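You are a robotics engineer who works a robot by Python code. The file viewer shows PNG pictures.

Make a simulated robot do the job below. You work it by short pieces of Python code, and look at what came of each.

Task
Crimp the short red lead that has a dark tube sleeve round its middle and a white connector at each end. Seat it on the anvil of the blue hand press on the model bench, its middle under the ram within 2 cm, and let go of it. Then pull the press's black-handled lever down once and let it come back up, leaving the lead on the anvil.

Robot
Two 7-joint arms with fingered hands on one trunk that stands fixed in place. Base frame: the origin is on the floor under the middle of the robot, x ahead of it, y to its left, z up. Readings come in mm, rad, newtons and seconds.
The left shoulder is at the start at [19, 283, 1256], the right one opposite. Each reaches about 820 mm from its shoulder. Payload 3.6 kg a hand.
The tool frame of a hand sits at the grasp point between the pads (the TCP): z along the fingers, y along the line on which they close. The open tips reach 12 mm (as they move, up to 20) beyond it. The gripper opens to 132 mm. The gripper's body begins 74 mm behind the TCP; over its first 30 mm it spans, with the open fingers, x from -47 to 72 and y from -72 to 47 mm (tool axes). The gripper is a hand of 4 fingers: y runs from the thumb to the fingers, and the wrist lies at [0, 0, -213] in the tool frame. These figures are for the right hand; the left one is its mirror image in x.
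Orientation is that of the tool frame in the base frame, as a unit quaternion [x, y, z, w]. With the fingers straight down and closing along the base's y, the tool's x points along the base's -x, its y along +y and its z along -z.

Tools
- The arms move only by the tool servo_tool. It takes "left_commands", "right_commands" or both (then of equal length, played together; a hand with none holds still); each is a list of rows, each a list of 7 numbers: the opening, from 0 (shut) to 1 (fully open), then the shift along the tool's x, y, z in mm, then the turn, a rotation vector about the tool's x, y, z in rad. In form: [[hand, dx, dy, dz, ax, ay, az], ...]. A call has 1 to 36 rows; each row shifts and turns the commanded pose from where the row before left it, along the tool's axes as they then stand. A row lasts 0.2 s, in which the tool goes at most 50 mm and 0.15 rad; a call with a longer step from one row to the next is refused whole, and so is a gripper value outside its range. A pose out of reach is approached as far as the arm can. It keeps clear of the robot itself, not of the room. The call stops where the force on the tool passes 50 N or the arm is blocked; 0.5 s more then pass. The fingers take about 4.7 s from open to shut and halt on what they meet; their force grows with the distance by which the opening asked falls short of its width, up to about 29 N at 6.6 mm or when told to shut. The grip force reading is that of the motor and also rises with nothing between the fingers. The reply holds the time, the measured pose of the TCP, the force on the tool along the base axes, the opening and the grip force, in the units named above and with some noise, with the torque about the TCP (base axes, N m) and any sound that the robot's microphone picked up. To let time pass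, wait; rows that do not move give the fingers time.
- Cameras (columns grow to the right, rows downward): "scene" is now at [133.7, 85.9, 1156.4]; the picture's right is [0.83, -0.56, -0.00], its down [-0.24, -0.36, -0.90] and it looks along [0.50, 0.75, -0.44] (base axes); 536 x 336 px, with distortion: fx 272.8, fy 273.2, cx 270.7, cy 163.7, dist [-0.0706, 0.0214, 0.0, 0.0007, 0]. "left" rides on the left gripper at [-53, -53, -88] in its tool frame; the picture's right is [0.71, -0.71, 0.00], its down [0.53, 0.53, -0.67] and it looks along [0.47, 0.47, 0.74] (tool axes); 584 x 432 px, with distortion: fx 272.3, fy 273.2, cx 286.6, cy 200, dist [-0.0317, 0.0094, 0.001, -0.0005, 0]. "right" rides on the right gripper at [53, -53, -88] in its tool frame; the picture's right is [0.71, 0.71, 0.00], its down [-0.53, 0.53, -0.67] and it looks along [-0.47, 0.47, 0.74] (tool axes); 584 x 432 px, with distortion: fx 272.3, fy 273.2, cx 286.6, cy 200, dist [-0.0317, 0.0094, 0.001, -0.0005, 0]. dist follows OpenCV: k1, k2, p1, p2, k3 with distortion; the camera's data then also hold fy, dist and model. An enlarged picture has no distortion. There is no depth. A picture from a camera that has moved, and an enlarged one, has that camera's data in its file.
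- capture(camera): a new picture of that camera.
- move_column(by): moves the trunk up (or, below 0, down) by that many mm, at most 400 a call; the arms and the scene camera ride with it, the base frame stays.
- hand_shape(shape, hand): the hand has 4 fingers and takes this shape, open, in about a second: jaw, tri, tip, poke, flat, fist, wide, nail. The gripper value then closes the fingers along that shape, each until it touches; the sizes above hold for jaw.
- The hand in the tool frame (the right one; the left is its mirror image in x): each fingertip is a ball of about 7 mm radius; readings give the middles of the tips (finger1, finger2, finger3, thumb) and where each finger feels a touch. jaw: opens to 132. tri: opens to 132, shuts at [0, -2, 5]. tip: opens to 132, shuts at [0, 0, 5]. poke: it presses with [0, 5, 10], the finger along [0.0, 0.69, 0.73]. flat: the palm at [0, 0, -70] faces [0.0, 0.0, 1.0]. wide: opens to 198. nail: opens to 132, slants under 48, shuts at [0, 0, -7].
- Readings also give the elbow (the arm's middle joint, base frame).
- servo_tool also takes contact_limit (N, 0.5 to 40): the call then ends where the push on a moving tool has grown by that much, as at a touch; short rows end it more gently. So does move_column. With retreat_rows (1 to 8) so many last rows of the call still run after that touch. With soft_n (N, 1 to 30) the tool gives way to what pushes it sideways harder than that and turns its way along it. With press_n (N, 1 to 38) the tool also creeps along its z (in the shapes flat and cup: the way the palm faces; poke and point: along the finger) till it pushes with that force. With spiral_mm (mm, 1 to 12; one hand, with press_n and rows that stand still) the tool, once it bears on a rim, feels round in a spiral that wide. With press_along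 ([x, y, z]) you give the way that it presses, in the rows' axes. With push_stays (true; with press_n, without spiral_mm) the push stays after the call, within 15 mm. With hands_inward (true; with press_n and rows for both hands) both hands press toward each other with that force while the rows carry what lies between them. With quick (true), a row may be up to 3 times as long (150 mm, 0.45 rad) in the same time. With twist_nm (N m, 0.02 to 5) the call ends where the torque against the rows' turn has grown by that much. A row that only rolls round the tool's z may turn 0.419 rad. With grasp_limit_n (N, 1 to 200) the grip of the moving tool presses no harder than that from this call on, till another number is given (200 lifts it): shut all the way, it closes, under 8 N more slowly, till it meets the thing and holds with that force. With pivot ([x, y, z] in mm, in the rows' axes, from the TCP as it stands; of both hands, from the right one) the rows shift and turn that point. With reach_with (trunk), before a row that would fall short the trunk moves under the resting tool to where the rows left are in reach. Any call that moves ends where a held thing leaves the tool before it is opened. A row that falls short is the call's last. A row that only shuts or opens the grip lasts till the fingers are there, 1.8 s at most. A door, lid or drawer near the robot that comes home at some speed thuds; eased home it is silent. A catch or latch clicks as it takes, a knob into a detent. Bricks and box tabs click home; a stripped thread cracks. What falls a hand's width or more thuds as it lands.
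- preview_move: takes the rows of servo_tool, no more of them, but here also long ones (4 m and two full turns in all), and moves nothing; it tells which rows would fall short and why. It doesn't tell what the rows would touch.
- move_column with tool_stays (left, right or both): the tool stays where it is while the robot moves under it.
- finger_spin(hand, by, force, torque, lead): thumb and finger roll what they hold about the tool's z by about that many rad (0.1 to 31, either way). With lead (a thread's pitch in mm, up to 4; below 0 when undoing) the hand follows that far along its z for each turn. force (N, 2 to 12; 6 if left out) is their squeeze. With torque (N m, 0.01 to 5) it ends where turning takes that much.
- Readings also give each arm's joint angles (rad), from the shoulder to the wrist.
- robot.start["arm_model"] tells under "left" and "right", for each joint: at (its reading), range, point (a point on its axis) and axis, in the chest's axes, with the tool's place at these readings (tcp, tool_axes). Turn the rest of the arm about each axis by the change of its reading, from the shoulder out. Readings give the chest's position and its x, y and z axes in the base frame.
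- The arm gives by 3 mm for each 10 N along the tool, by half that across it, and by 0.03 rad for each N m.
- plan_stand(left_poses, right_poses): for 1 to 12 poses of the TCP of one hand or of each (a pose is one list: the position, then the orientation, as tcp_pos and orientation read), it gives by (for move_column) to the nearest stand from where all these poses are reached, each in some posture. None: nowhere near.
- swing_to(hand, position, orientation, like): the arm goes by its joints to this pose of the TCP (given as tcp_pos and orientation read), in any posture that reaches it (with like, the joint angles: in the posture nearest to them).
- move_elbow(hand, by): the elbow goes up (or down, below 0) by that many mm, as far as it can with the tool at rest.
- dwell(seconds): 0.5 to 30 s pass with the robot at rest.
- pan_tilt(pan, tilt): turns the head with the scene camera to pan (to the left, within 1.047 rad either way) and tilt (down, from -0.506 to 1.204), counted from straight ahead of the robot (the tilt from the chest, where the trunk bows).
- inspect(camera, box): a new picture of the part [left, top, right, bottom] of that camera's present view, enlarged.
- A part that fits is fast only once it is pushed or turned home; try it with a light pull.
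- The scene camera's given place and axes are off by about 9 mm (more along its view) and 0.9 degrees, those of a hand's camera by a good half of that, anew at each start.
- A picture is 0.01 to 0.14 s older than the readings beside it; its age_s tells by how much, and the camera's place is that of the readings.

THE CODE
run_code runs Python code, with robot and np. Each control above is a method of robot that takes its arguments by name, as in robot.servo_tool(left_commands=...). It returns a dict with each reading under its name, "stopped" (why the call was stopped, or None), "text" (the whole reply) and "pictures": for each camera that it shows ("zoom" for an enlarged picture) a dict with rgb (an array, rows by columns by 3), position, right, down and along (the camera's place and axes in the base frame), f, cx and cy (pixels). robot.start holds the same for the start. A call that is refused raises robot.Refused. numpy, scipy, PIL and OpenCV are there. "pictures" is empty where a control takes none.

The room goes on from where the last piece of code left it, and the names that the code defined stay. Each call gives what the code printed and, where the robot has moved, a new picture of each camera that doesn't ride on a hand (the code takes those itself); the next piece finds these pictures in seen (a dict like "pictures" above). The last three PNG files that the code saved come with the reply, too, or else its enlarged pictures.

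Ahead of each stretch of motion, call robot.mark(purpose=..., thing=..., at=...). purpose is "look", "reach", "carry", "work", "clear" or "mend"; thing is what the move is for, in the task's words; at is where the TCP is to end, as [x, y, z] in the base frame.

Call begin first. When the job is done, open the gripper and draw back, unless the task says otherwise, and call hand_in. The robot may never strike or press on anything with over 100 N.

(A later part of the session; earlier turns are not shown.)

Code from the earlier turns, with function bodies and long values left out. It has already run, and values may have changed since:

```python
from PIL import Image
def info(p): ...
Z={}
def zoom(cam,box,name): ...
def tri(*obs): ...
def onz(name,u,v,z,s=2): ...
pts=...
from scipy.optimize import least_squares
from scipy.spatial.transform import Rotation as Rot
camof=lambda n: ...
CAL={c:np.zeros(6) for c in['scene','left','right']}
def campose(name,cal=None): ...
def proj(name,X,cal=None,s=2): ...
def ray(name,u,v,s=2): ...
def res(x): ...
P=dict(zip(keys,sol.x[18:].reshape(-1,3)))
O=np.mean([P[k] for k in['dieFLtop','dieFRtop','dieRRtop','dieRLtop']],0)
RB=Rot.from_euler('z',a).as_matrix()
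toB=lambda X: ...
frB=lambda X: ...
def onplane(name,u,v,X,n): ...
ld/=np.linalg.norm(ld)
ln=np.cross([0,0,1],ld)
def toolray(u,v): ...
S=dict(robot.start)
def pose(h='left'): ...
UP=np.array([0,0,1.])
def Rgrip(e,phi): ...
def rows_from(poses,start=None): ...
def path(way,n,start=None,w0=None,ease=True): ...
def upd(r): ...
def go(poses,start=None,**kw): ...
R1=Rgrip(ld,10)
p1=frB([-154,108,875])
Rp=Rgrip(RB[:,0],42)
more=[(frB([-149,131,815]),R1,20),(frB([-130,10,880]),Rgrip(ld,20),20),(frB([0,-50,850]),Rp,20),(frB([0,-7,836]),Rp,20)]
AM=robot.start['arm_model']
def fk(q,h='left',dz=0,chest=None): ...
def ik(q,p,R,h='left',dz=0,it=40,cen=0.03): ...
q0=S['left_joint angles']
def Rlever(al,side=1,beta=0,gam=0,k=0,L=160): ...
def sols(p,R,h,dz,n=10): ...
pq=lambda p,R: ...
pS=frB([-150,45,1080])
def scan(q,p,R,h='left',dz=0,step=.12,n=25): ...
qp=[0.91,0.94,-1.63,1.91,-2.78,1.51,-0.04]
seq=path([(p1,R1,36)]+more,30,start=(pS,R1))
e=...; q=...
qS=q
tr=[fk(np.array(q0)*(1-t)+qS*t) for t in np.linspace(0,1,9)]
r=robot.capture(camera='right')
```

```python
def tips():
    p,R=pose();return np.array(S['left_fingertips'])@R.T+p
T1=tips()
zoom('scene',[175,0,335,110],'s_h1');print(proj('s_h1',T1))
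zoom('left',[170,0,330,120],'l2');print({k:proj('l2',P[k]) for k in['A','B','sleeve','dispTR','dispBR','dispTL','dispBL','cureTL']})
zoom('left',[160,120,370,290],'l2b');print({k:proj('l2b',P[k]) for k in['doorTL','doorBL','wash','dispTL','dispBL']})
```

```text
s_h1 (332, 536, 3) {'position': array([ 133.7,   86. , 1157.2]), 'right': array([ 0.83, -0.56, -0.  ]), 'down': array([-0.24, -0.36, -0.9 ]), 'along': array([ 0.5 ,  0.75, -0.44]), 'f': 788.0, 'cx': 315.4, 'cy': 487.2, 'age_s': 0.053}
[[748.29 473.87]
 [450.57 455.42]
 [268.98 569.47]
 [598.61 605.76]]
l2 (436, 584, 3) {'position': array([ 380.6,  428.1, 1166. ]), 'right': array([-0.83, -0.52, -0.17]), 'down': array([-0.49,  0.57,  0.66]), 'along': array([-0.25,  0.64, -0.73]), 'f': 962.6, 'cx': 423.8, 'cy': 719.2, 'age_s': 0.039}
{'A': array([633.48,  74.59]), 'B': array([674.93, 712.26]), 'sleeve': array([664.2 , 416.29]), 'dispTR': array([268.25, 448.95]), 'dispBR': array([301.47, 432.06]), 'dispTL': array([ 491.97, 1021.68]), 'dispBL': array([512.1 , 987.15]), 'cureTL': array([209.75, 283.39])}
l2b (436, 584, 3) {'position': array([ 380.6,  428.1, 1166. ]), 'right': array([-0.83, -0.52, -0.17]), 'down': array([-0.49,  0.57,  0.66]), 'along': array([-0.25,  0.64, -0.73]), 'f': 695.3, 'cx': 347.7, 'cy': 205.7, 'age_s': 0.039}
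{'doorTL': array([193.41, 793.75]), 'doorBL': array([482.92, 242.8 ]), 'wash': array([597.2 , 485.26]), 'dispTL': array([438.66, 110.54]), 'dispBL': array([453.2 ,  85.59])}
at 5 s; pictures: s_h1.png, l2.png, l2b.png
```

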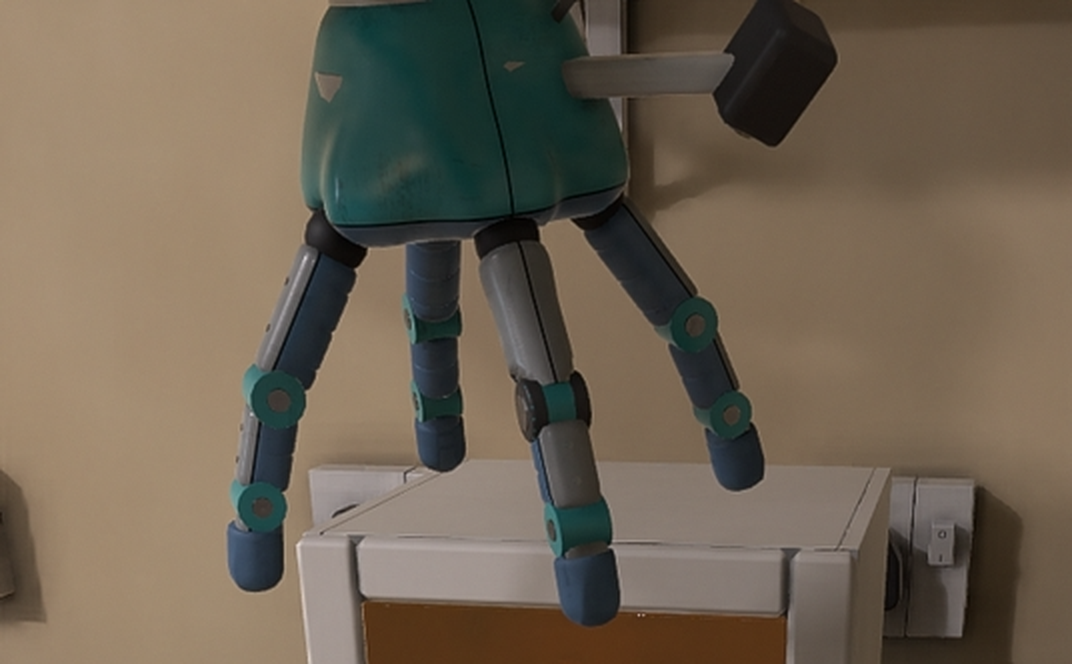

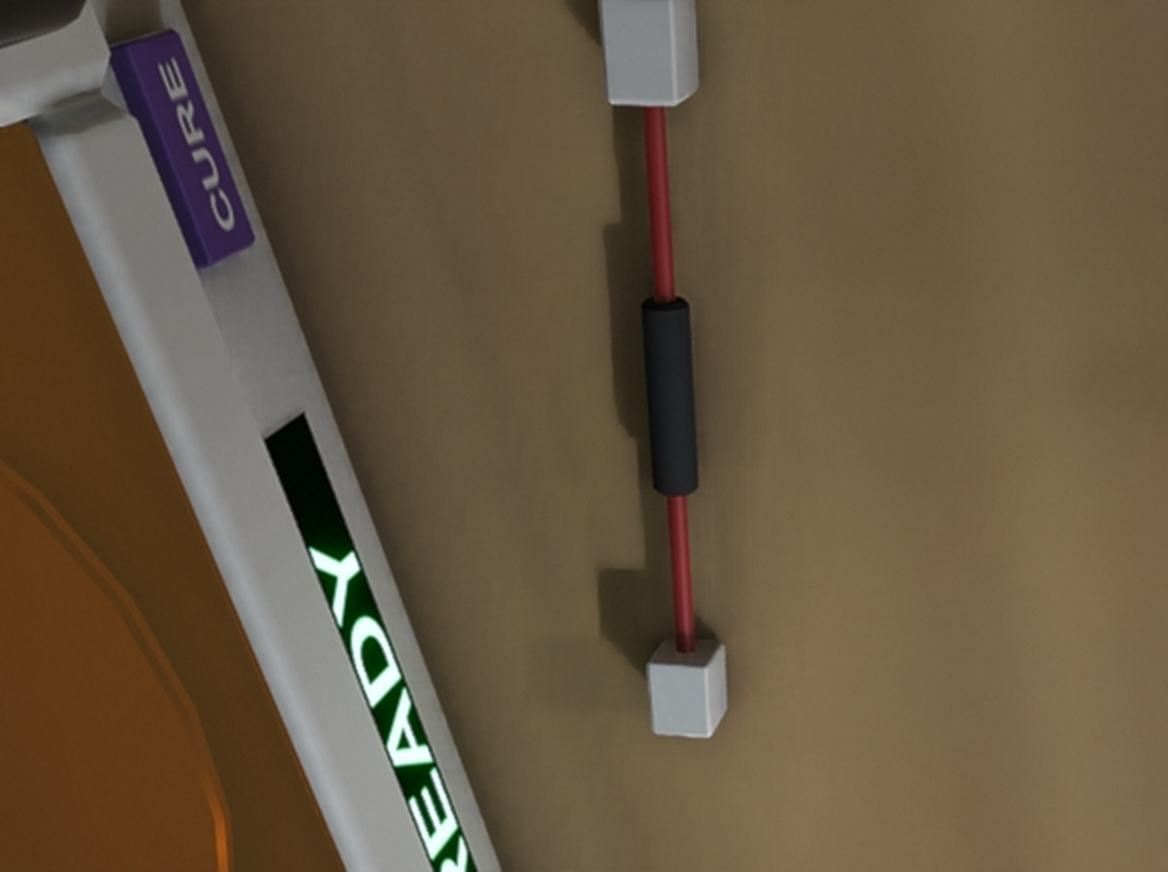

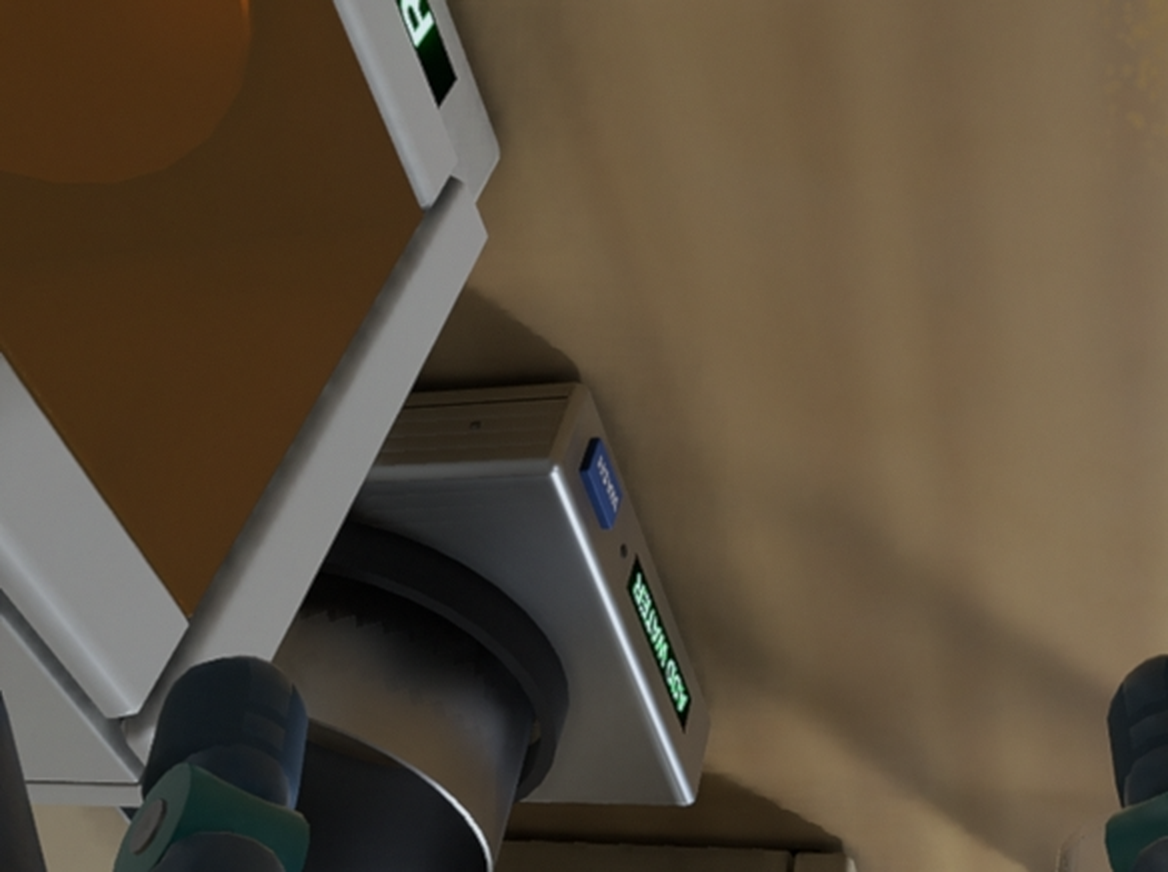

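```python
known=[('s_h1',(738,464),T1[0]),('s_h1',(441,447),T1[1]),('s_h1',(256,565),T1[2]),('s_h1',(589,596),T1[3])]
for k,o in dict(A=('l2',640,45),B=('l2',679,701),sleeve=('l2',670,398),dispTR=('l2',264,437),dispBR=('l2',304,413),cureTL=('l2',212,263),dispTL=('l2b',439,107),dispBL=('l2b',457,79),doorBL=('l2b',487,237),wash=('l2b',607,482)).items(): pts[k].append(o)
groups=[['A','B'],['boltFL','boltRL','boltFR','boltRR'],['purple','orange','yellow'],['dieFLtop','dieFRtop','dieRRtop','dieRLtop'],['dispTR','dispTL'],['dispBR','dispBL']]
extra=lambda X:[]
def BA(show=None):
    global P,O,RB,ld,ln
    keys=list(pts);X0=np.array([tri(*pts[k])[0] for k in keys])
    def res(x):
        cal={c:x[6*i:6*i+6] for i,c in enumerate(CAL)}; X=dict(zip(keys,x[18:].reshape(-1,3))); r=[]
        for k in keys:
            for n,u,v in pts[k]: r+=list((proj(n,X[k],cal)-[u,v])/(2*Z[n]['f'])/0.0015)
        for n,uv,Y in known: r+=list((proj(n,Y,cal)-uv)/(2*Z[n]['f'])/(0.7/np.linalg.norm(Y-Z[n]['position'])))
        r+=list(cal['scene']/[5,5,8,.012,.012,.012])
        for c in['left','right']: r+=list(cal[c]/[3,3,5,.007,.007,.007])
        for g in groups:
            z=np.array([X[k][2] for k in g]); r+=list((z-z.mean())/.5)
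        r+=list((X['doorTL']-X['doorBL'])[:2]/2)+extra(X)
        return np.array(r)
    sol=least_squares(res,np.r_[np.concatenate(list(CAL.values())),X0.ravel()],loss='soft_l1',x_scale='jac')
    for i,c in enumerate(CAL): CAL[c]=sol.x[6*i:6*i+6]; print(c,CAL[c][:3],np.degrees(CAL[c][3:]))
    P=dict(zip(keys,sol.x[18:].reshape(-1,3)))
    O=np.mean([P[k] for k in['dieFLtop','dieFRtop','dieRRtop','dieRLtop']],0);O[2]=0
    uu=P['boltFR']+P['boltRR']-P['boltFL']-P['boltRL']; vv=P['boltRL']+P['boltRR']-P['boltFL']-P['boltFR']
    a=(np.arctan2(uu[1],uu[0])+np.arctan2(vv[1],vv[0])-np.pi/2)/2;RB=Rot.from_euler('z',a).as_matrix();print(O,np.degrees(a))
    ld=P['A']-P['B'];ld[2]=0;ld/=np.linalg.norm(ld);ln=np.cross(UP,ld)
    for k in show or keys: print(k,P[k],toB(P[k]),tri(*pts[k])[1])
    print([proj(n,Y)-uv for n,uv,Y in known])
BA()
```

```text
scene [-1.7   0.78  1.19] [-0.6  -1.17 -0.08]
left [ 0.64 -3.4   2.65] [-0.03 -0.59  0.2 ]
right [-0.05 -0.21  1.63] [ 0.2  -0.23  0.07]
[429.55 358.6    0.  ] -44.674687770755625
A [442.38 511.24 813.31] [-98.19 117.56 813.31] [0.63 0.79 1.57 0.47]
B [390.   596.17 813.22] [-195.16  141.13  813.22] [0.93 0.46 1.78 0.6 ]
sleeve [416.27 554.02 806.87] [-146.84  129.63  806.87] [0.24 0.07 0.23 0.05]
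boltFL [355.05 351.12 825.39] [-47.72 -57.7  825.39] [0.41 0.33 0.28]
boltRL [439.12 435.98 825.33] [-47.6   61.75 825.33] [0.31 0.43 0.66]
boltFR [423.02 284.4  825.39] [ 47.52 -57.36 825.39] [0.26 0.26]
boltRR [506.87 368.9  825.38] [ 47.74  61.68 825.38] [0.33 0.33]
purple [309.66 364.74 870.61] [-89.58 -79.93 870.61] [0.24 0.19 0.39]
orange [287.89 389.07 870.61] [-122.16  -77.93  870.61] [0.15 0.29 0.36]
yellow [262.89 410.86 870.54] [-155.26  -80.01  870.54] [0.15 0.22 0.31]
dieFLtop [404.5  368.   874.94] [-24.43 -10.93 874.94] [0.02 0.02]
dieFRtop [439.56 333.71 874.96] [ 24.62 -10.67 874.96] [0.17 0.17]
dieRRtop [454.39 349.3  875.14] [ 24.2   10.84 875.14] [0. 0.]
dieRLtop [419.77 383.4  875.12] [-24.39  10.76 875.12] [0.02 0.02]
ramtopFL [417.79 359.22 983.61] [ -8.8   -7.83 983.61] [0.29 0.29]
ramtopFR [428.54 346.43 984.91] [  7.84  -9.37 984.91] [0.16 0.16]
ramtopRR [440.07 357.92 985.28] [  7.96   6.91 985.28] [0.08 0.08]
handtop [ 408.09  290.82 1109.59] [  32.4   -63.29 1109.59] [0.11 0.11]
hub [475.32 356.83 944.28] [ 33.79  30.92 944.28] [0.65 0.65]
baseFL [324.78 334.55 819.67] [-57.6  -90.77 819.67] [0.13 0.28 0.16]
baseFR [405.18 252.91 823.13] [ 56.97 -92.3  823.13] [0.5 0.5]
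dispTR [467.99 587.17 836.92] [-133.37  189.56  836.92] [0.47 1.18 0.59 0.73]
dispBR [468.28 588.76 818.48] [-134.28  190.89  818.48] [0.55 0.34 0.43 0.22]
dispTL [390.83 663.39 836.86] [-241.83  189.51  836.86] [0.62 1.17 0.67 0.55]
dispBL [390.97 665.48 818.41] [-243.2   191.1   818.41] [0.3  0.86 0.72 0.36]
cureTL [484.08 567.96 836.98] [-108.43  187.21  836.98] [0.41 0.34 1.02 0.42]
doorTL [ 362.47  684.36 1035.53] [-276.74  184.48 1035.53] [0.04 0.04]
doorBL [361.75 681.79 853.1 ] [-275.44  182.14  853.1 ] [0.93 0.88 0.16]
doorTR [ 516.96  534.61 1036.88] [ -61.59  186.61 1036.88] [0.15 0.15]
hdlB [486.06 519.85 910.16] [-73.18 154.39 910.16] [0.89 0.54 1.04]
hdlT [484.44 515.28 984.05] [-71.13 150.   984.05] [1.55 1.19 2.56]
wash [279.44 771.96 826.54] [-397.37  188.41  826.54] [0.31 1.12 1.09]
baseRL [440.9  451.74 817.33] [-57.41  74.21 817.33] [0.27 0.27]
[array([0.61, 1.63]), array([-0.72,  0.06]), array([ 1.37, -4.03]), array([-1.11,  1.32])]
at 5 s; pictures: none, as the robot has not moved
```

```python
R1=Rgrip(ld,8)
ph=P['sleeve']-R1[:,2]*52
r=go(path([(ph,R1,34)],18,w0=125))
T2=tips()
zoom('scene',[205,120,335,205],'s_h2');print(proj('s_h2',T2))
r=robot.capture(camera='left');Image.fromarray(r['pictures']['left']['rgb']).resize((1168,864),Image.LANCZOS).save('left.png')
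zoom('left',[190,20,390,230],'l3');print({k:proj('l3',P[k]) for k in['A','B','sleeve']},proj('l3',T2))
```

```text
t: 9.5
left_tcp_pos: [409.5, 549.3, 860.9]
left_orientation: [0.118, 0.991, 0.043, 0.055]
left_wrist_force: [0.1, 0.1, 0.4]
left_moment: [-0.02, 0.0, 0.02]
left_gripper_width: 34.2
left_grasp_force: 0.1
left_shape: jaw
left_fingertips: [[-23.1, -0.4, 5.7], [-0.5, 22.8, 4.8], [23.1, 0.1, 4.9], [0.7, -22.9, 5.2]]
left_joint angles: [1.295, 1.4, -2.096, 1.543, -1.485, 0.588, -1.429]
left_elbow: [193.9, 549.8, 1289.9]
left joints allow a turn about the tool's z of: [1.571, -4.538]
trunk travel left (down, up): [-532.0, 144.0]
chest position: [3.1, -0.0, 1253.9]
chest axes: [[1.0, 0.0, -0.0067], [0.0, 1.0, -0.0001], [0.0067, 0.0001, 1.0]]
head pan, tilt: [0.979, 0.45]
TCP press axes [-148.34  121.51  860.9 ]
s_h2 (332, 536, 3) {'position': array([ 133.8,   85.9, 1156.3]), 'right': array([ 0.83, -0.56, -0.  ]), 'down': array([-0.24, -0.36, -0.9 ]), 'along': array([ 0.5 ,  0.75, -0.44]), 'f': 1059.8, 'cx': 270.6, 'cy': 170.6, 'age_s': 0.025}
[[564.22 422.88]
 [466.62 397.9 ]
 [412.97 459.64]
 [512.27 485.  ]]
l3 (436, 584, 3) {'position': array([437.2, 479. , 947.1]), 'right': array([-0.85, -0.52, -0.14]), 'down': array([-0.47,  0.59,  0.66]), 'along': array([-0.26,  0.62, -0.74]), 'f': 558.7, 'cx': 284.5, 'cy': 374.8, 'age_s': 0.044}
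{'A': array([548.49,  82.61]), 'B': array([564.97, 785.2 ]), 'sleeve': array([563.94, 490.68])} [[393.56 585.58]
 [421.86 831.57]
 [711.53 833.81]
 [741.31 594.76]]
at 9 s; pictures: scene, s_h2.png, left.png, l3.png
```

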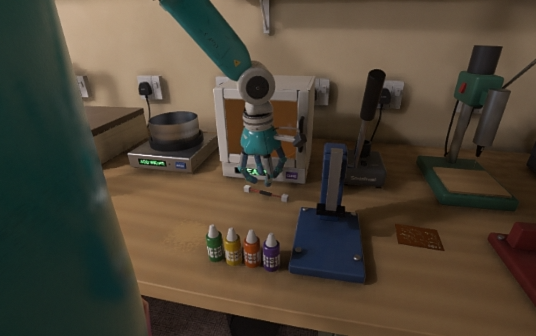

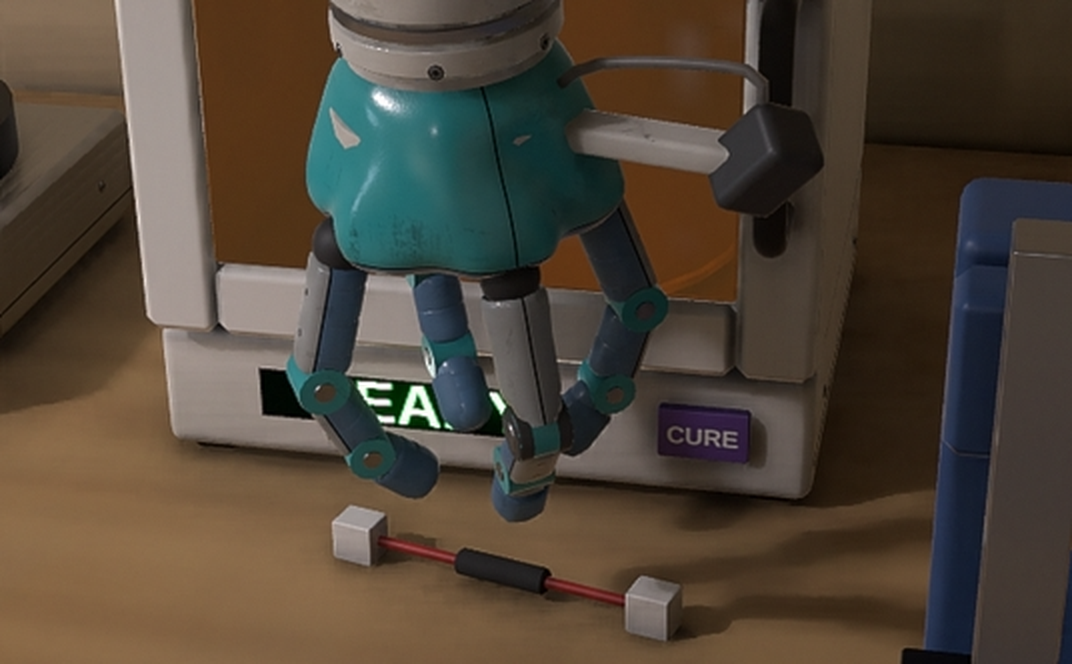

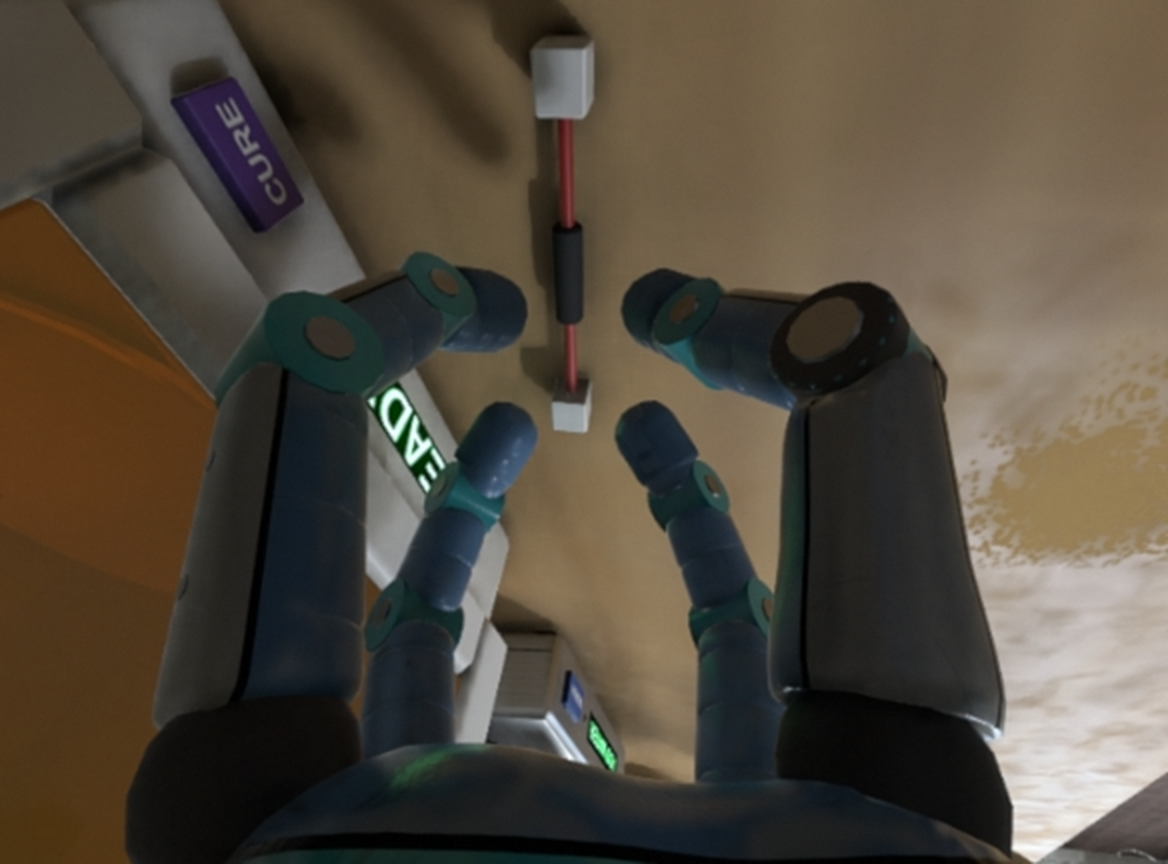

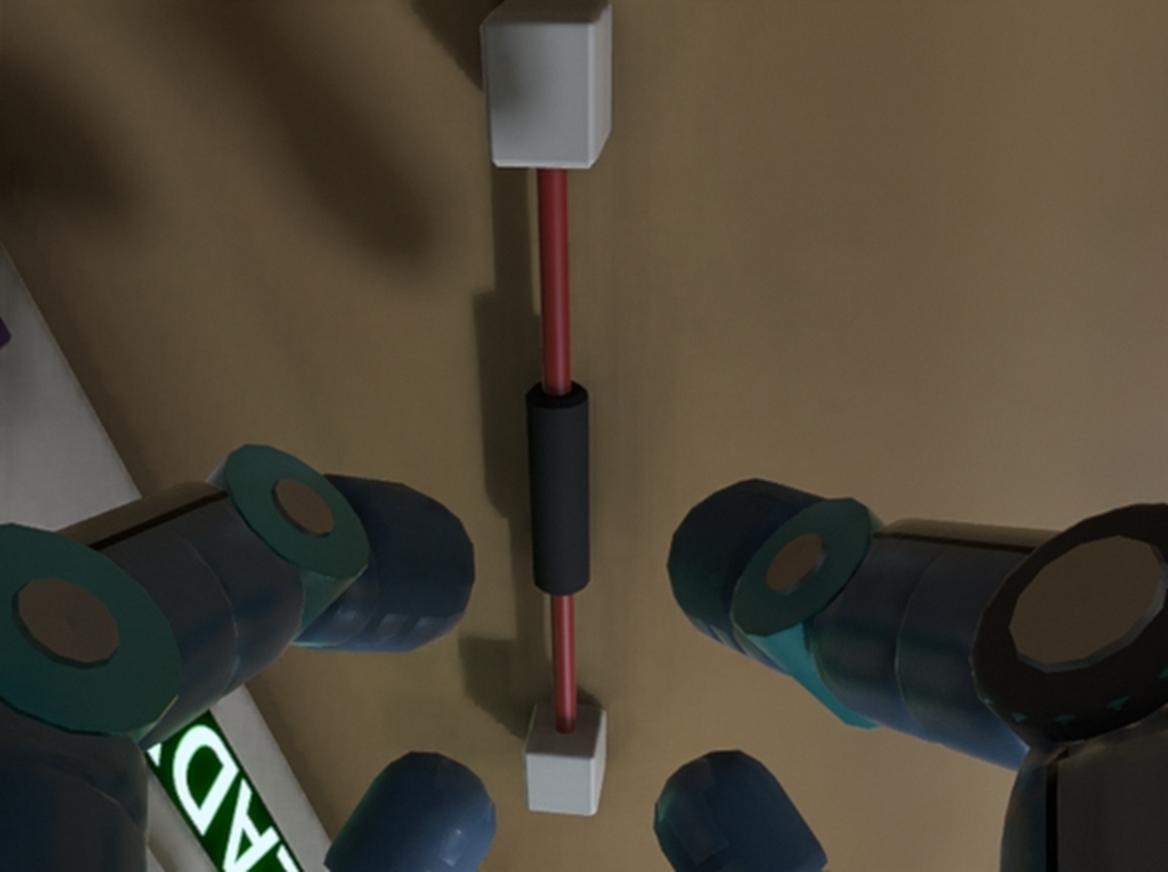

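```python
for k,o in dict(A=('l3',541,98),B=('l3',563,786),sleeve=('l3',560,492)).items(): pts[k].append(o)
known+=[('l3',(402,571),T2[0]),('l3',(742,565),T2[3]),('l3',(436,815),T2[1]),('l3',(715,813),T2[2]),('s_h2',(412,469),T2[2]),('s_h2',(518,494),T2[3]),('s_h2',(464,404),T2[1])]
BA(['A','B','sleeve','boltFL','dieFLtop','handtop','hub','doorBL'])
pc,Rc=pose()
for q,yy in(((303,506),-7.5),((70,622),-9)):
    print((onplane('l3',*q,pc+Rc[:,1]*yy,Rc[:,1])-pc)@Rc)
for q,yy in(((372,460),-7.5),((324,391),-9),((333,243),0),((613,394),-7.5),((646,310),-9)):
    print((onplane('s_h2',*q,pc+Rc[:,1]*yy,Rc[:,1])-pc)@Rc)
zoom('scene',[190,30,340,150],'s_w')
```

```text
scene [-2.4   2.    3.98] [-0.32 -1.16  0.04]
left [ 0.01 -1.81  1.52] [-0.11 -0.69  0.24]
right [ 0.23 -0.82  3.15] [ 0.09 -0.14  0.27]
[429.53 360.62   0.  ] -44.80336101102339
A [442.47 513.65 814.88] [-98.66 117.7  814.88] [0.68 0.81 1.75 0.86 0.68]
B [390.26 597.75 814.95] [-194.97  140.58  814.95] [1.   0.65 1.89 0.26 0.33]
sleeve [416.67 555.6  808.45] [-146.53  129.28  808.45] [0.19 0.31 0.32 0.34 0.2 ]
boltFL [355.02 353.02 826.5 ] [-47.52 -57.89 826.5 ] [0.46 0.38 0.24]
dieFLtop [404.57 370.03 875.47] [-24.34 -10.91 875.47] [0. 0.]
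handtop [ 408.57  292.6  1108.73] [  33.06  -63.02 1108.73] [0.2 0.2]
hub [475.4  358.74 944.35] [ 33.87  31.   944.35] [0.59 0.59]
doorBL [362.23 683.28 855.16] [-275.13  181.52  855.16] [0.61 0.69 0.14]
[array([1.93, 2.99]), array([-0.8 ,  2.51]), array([ 0.65, -1.96]), array([0.15, 2.22]), array([ 1.82, -1.73]), array([ 5.99, 12.99]), array([-5.31,  0.51]), array([2.78, 4.56]), array([ 2.47, -2.23]), array([-3.65, -2.  ]), array([4.2 , 0.76])]
[-36.69  -7.5   -8.03]
[-47.09  -9.   -35.14]
[36.55 -7.5  -6.89]
[ 47.19  -9.   -34.47]
[ 37.22  -0.   -73.52]
[-35.67  -7.5   -7.66]
[-46.52  -9.   -34.13]
s_w (332, 536, 3) {'position': array([ 133.8,   85.9, 1156.3]), 'right': array([ 0.83, -0.56, -0.  ]), 'down': array([-0.24, -0.36, -0.9 ]), 'along': array([ 0.5 ,  0.75, -0.44]), 'f': 737.0, 'cx': 284.0, 'cy': 368.6, 'age_s': 0.025}
at 9 s; pictures: s_w.png
```

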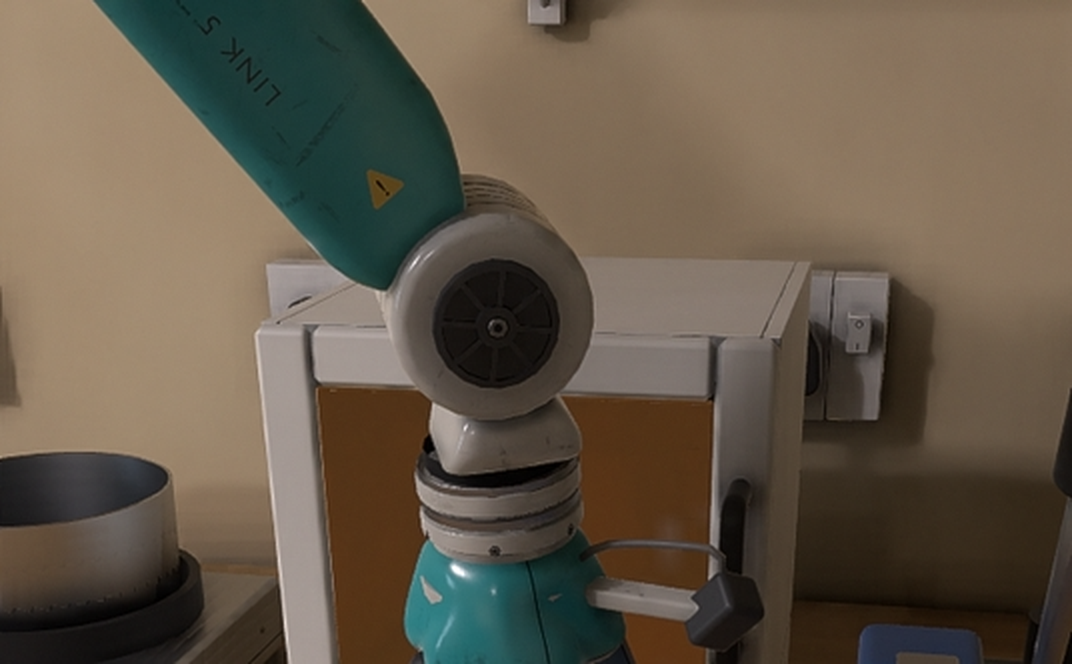

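```python
R1=Rgrip(ld,6)
mid=(P['A']+P['B'])/2*.5+P['sleeve']*.5
pg=np.r_[mid[:2],810.]-R1[:,2]*5
print(pg)
ps_=path([(pg+[0,0,4],R1,34)],9,ease=False)+[(pg+[0,0,z],R1,34) for z in(2.5,1.5,.7,0,-.7,-1.4,-2.1,-2.8)]
r=go(ps_,contact_limit=2)
T3=tips();print(toB(T3))
zoom('left',[190,60,390,270],'l4');print({k:proj('l4',P[k]) for k in['A','B','sleeve']},proj('l4',T3))
zoom('scene',[225,150,315,210],'s_h3')
```

```text
[416.07 555.38 814.97]
t: 12.7
left_tcp_pos: [416.8, 556.1, 814.5]
left_orientation: [0.114, 0.992, 0.033, 0.039]
left_wrist_force: [-0.6, -0.2, 1.7]
left_moment: [-0.04, 0.06, -0.04]
left_gripper_width: 35.1
left_grasp_force: 0.0
left_shape: jaw
left_fingertips: [[-24.4, -0.5, 5.2], [0.9, 24.7, 4.4], [23.9, -0.3, 5.3], [0.7, -22.9, 5.2]]
left_touch: [-, -, -, [4.3, -25.4, 12.0]]
left_joint angles: [1.159, 1.279, -2.032, 1.351, -1.344, 0.569, -1.573]
left_elbow: [212.0, 538.3, 1251.6]
left joints allow a turn about the tool's z of: [1.396, -4.887]
trunk travel left (down, up): [-531.0, 145.0]
chest position: [3.0, -0.2, 1253.9]
chest axes: [[1.0, 0.0, -0.0065], [0.0, 1.0, 0.0001], [0.0065, -0.0001, 1.0]]
head pan, tilt: [0.979, 0.45]
stopped in row 14 (left hand): the force on the tool changed by as much as was asked; the commanded pose now lies on the row's line, as far along as the tool got
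TCP press axes [-146.79  129.73  814.5 ]
[[-125.67  142.56  810.99]
 [-160.46  150.63  811.9 ]
 [-166.84  117.54  807.54]
 [-135.23  110.49  807.57]]
l4 (436, 584, 3) {'position': array([446.4, 487.2, 901.4]), 'right': array([-0.84, -0.53, -0.1 ]), 'down': array([-0.45,  0.59,  0.67]), 'along': array([-0.29,  0.61, -0.74]), 'f': 561.7, 'cx': 284.6, 'cy': 291.7, 'age_s': 0.039}
{'A': array([559.06,  40.38]), 'B': array([571.72, 852.51]), 'sleeve': array([572.22, 523.49])} [[379.95 386.35]
 [418.27 658.2 ]
 [715.02 643.39]
 [736.42 401.95]]
s_h3 (332, 536, 3) {'position': array([ 133.7,   85.8, 1156.3]), 'right': array([ 0.83, -0.56, -0.  ]), 'down': array([-0.24, -0.36, -0.9 ]), 'along': array([ 0.5 ,  0.75, -0.44]), 'f': 1506.5, 'cx': 271.8, 'cy': 75.4, 'age_s': 0.053}
at 13 s; pictures: scene, l4.png, s_h3.png
```

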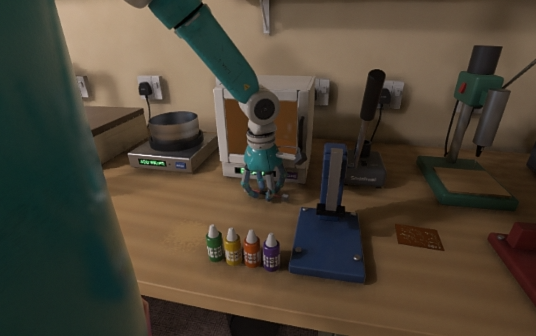

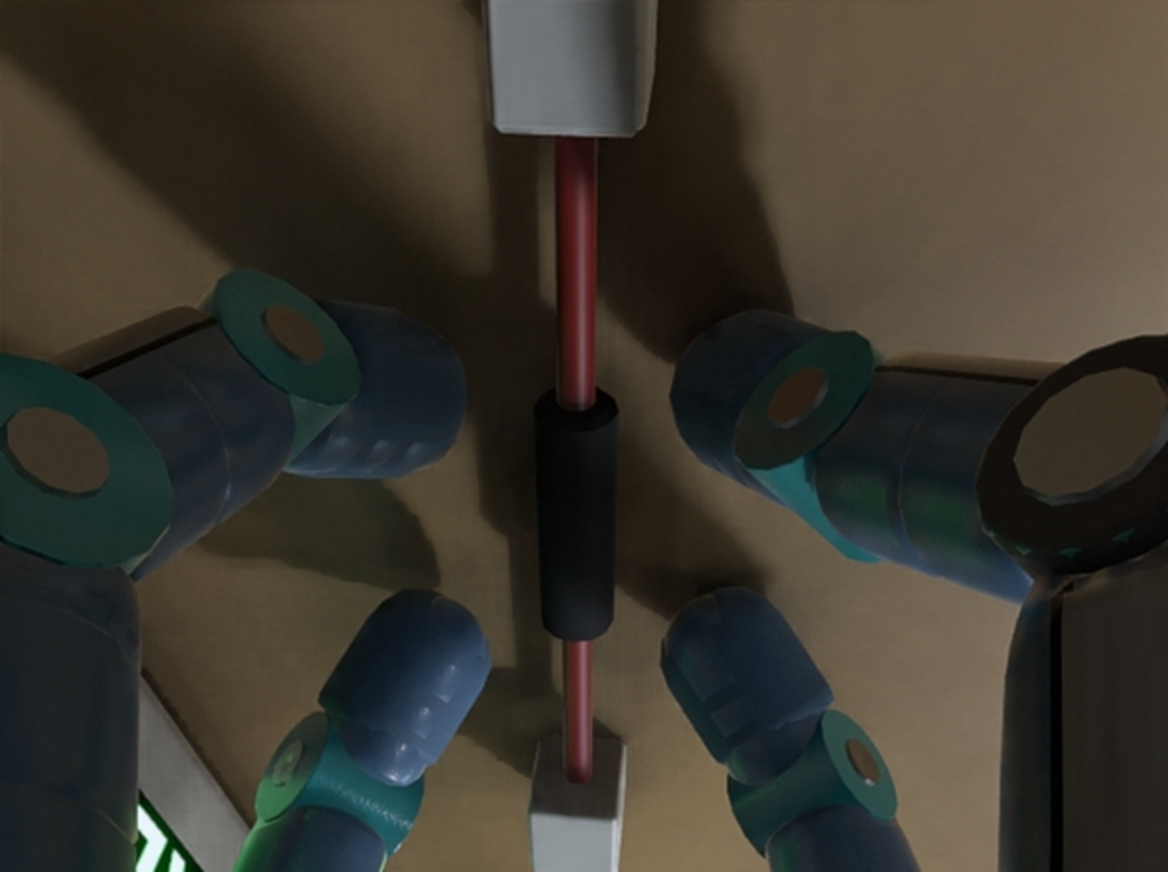

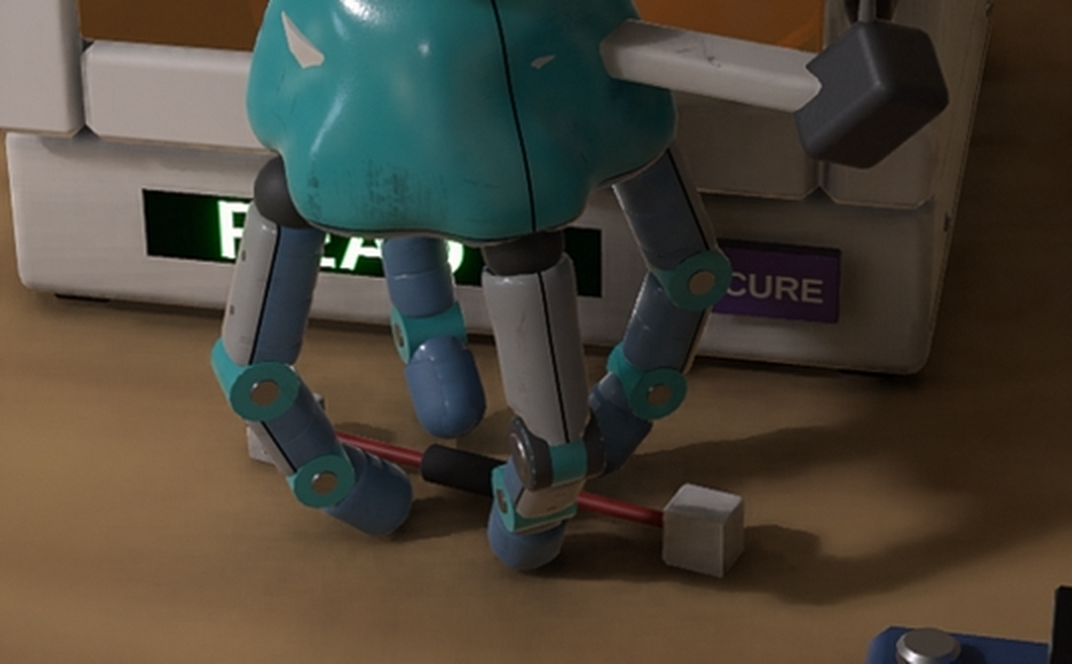

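```python
r=upd(robot.servo_tool(left_commands=[[0,0,0,0.3,0,0,0],[0,0,0,0,0,0,0],[0,0,0,0,0,0,0]],grasp_limit_n=6))
print(toB(tips()))
zoom('left',[190,60,390,270],'l5')
zoom('scene',[225,150,315,210],'s_h4');
```

```text
t: 15.1
left_tcp_pos: [417.2, 556.2, 815.0]
left_orientation: [0.114, 0.992, 0.034, 0.04]
left_wrist_force: [-0.9, -0.5, 3.0]
left_mean force: [-0.16, 0.12, 2.11]
left_moment: [0.0, 0.03, -0.03]
left_gripper_width: 6.5
left_grasp_force: 5.2
left_shape: jaw
left_fingertips: [[-7.9, 0.1, 4.1], [-0.3, 7.9, 3.7], [7.9, 0.0, 4.2], [0.0, -8.0, 3.6]]
left_touch: [[-3.5, -1.3, 5.5], [1.0, 4.1, 6.2], [4.8, 1.0, 6.4], [-0.9, -5.1, 6.7]]
left_joint angles: [1.161, 1.279, -2.032, 1.351, -1.346, 0.569, -1.569]
left_elbow: [212.0, 538.3, 1251.6]
left joints allow a turn about the tool's z of: [1.396, -4.887]
trunk travel left (down, up): [-531.0, 145.0]
chest position: [3.0, -0.3, 1253.9]
chest axes: [[1.0, 0.0, -0.0065], [0.0, 1.0, 0.0002], [0.0065, -0.0002, 1.0]]
head pan, tilt: [0.979, 0.45]
TCP press axes [-146.57  130.08  815.  ]
[[-139.82  134.71  811.5 ]
 [-150.4   137.31  811.95]
 [-153.2   126.4   810.26]
 [-142.29  123.68  810.81]]
l5 (436, 584, 3) {'position': array([446.7, 487.2, 901.8]), 'right': array([-0.84, -0.53, -0.11]), 'down': array([-0.45,  0.59,  0.67]), 'along': array([-0.29,  0.61, -0.74]), 'f': 561.7, 'cx': 284.6, 'cy': 291.7, 'age_s': 0.04}
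s_h4 (332, 536, 3) {'position': array([ 133.7,   85.7, 1156.4]), 'right': array([ 0.83, -0.56, -0.  ]), 'down': array([-0.24, -0.36, -0.9 ]), 'along': array([ 0.5 ,  0.75, -0.43]), 'f': 1506.5, 'cx': 271.8, 'cy': 75.4, 'age_s': 0.054}
at 15 s; pictures: scene, l5.png, s_h4.png
```

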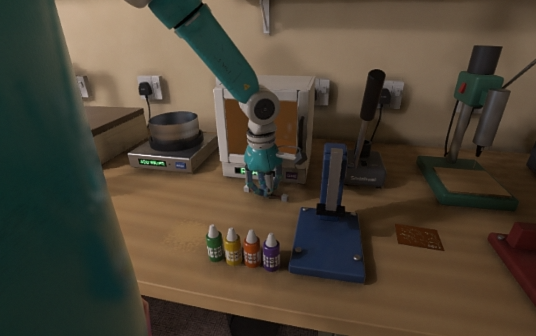

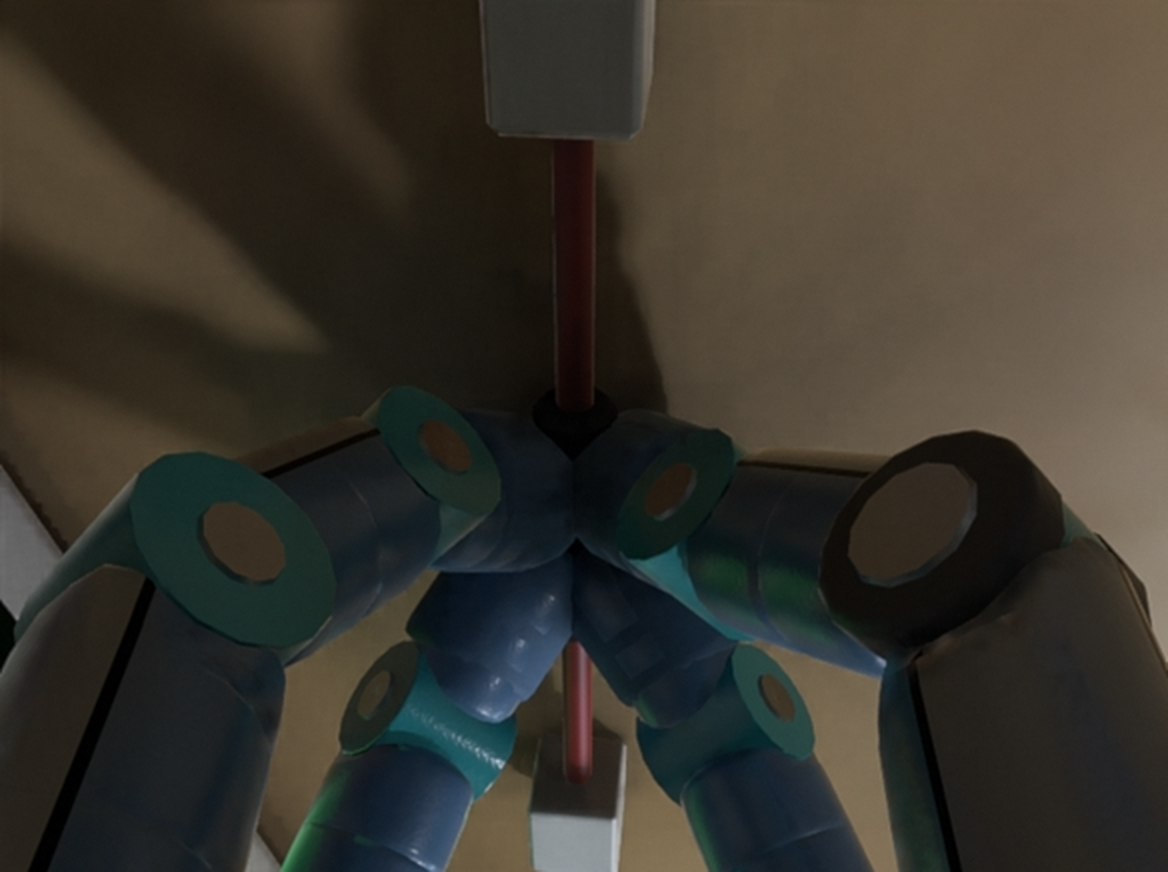

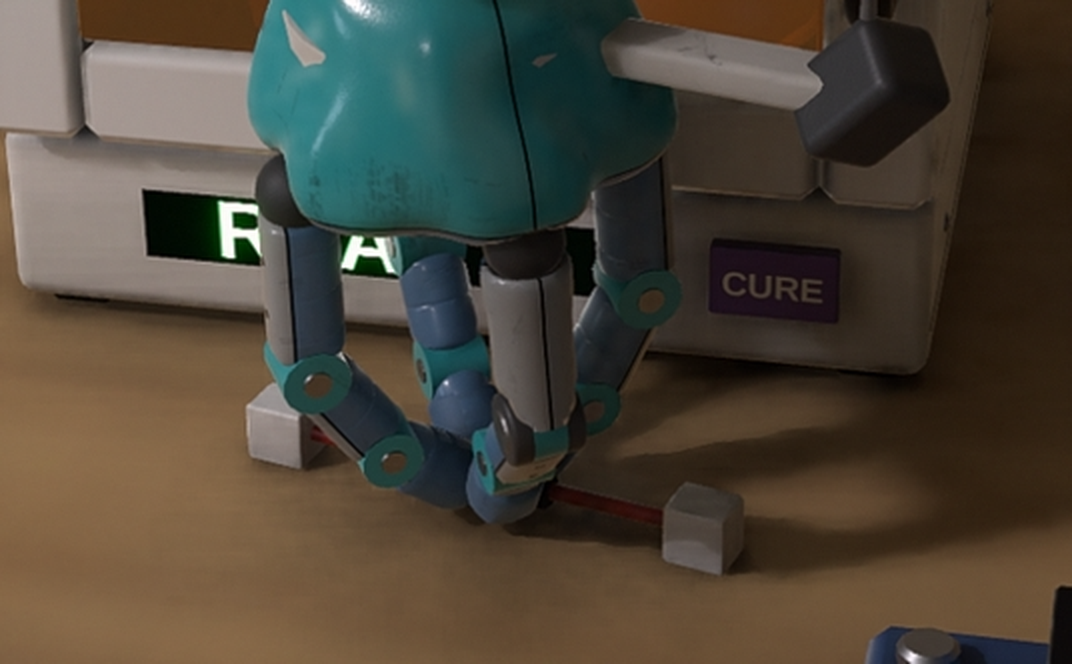

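```python
robot.mark(purpose='carry',thing='short red lead',at=[float(x) for x in frB([0,-42,836])])
pc,Rc=pose()
r=go([(pc+[0,0,z],Rc,0) for z in(1.5,4,8)])
print(toB(tips()))
zoom('left',[190,60,390,270],'l6')
zoom('scene',[225,150,315,210],'s_h5');
```

```text
t: 16.4
left_tcp_pos: [417.3, 554.8, 822.9]
left_orientation: [0.114, 0.992, 0.034, 0.04]
left_wrist_force: [-0.4, -0.5, 0.5]
left_moment: [0.01, 0.03, 0.02]
left_gripper_width: 0.7
left_grasp_force: 0.1
left_shape: jaw
left_fingertips: [[-9.6, 0.5, 6.2], [0.1, 6.8, 7.3], [7.2, 1.0, 5.7], [-0.5, -8.9, 5.7]]
left_joint angles: [1.178, 1.3, -2.035, 1.377, -1.356, 0.581, -1.56]
left_elbow: [212.7, 540.2, 1256.6]
left joints allow a turn about the tool's z of: [1.396, -4.712]
trunk travel left (down, up): [-531.0, 145.0]
chest position: [3.2, -0.0, 1253.9]
chest axes: [[1.0, 0.0, -0.0067], [0.0, 1.0, 0.0], [0.0067, 0.0, 1.0]]
head pan, tilt: [0.979, 0.45]
stopped in row 3 (left hand): the held thing left the tool; the commanded pose is now the measured one
TCP press axes [-145.51  129.16  822.9 ]
[[-137.49  135.23  817.46]
 [-149.03  135.62  816.15]
 [-152.04  126.84  816.79]
 [-140.29  122.47  816.59]]
l6 (436, 584, 3) {'position': array([448.2, 487.4, 910.4]), 'right': array([-0.84, -0.53, -0.11]), 'down': array([-0.45,  0.59,  0.67]), 'along': array([-0.29,  0.61, -0.74]), 'f': 561.7, 'cx': 284.6, 'cy': 291.7, 'age_s': 0.044}
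s_h5 (332, 536, 3) {'position': array([ 133.9,   85.9, 1156.3]), 'right': array([ 0.83, -0.56, -0.  ]), 'down': array([-0.24, -0.36, -0.9 ]), 'along': array([ 0.5 ,  0.75, -0.44]), 'f': 1506.5, 'cx': 271.8, 'cy': 75.4, 'age_s': 0.024}
at 16 s; pictures: scene, l6.png, s_h5.png
```

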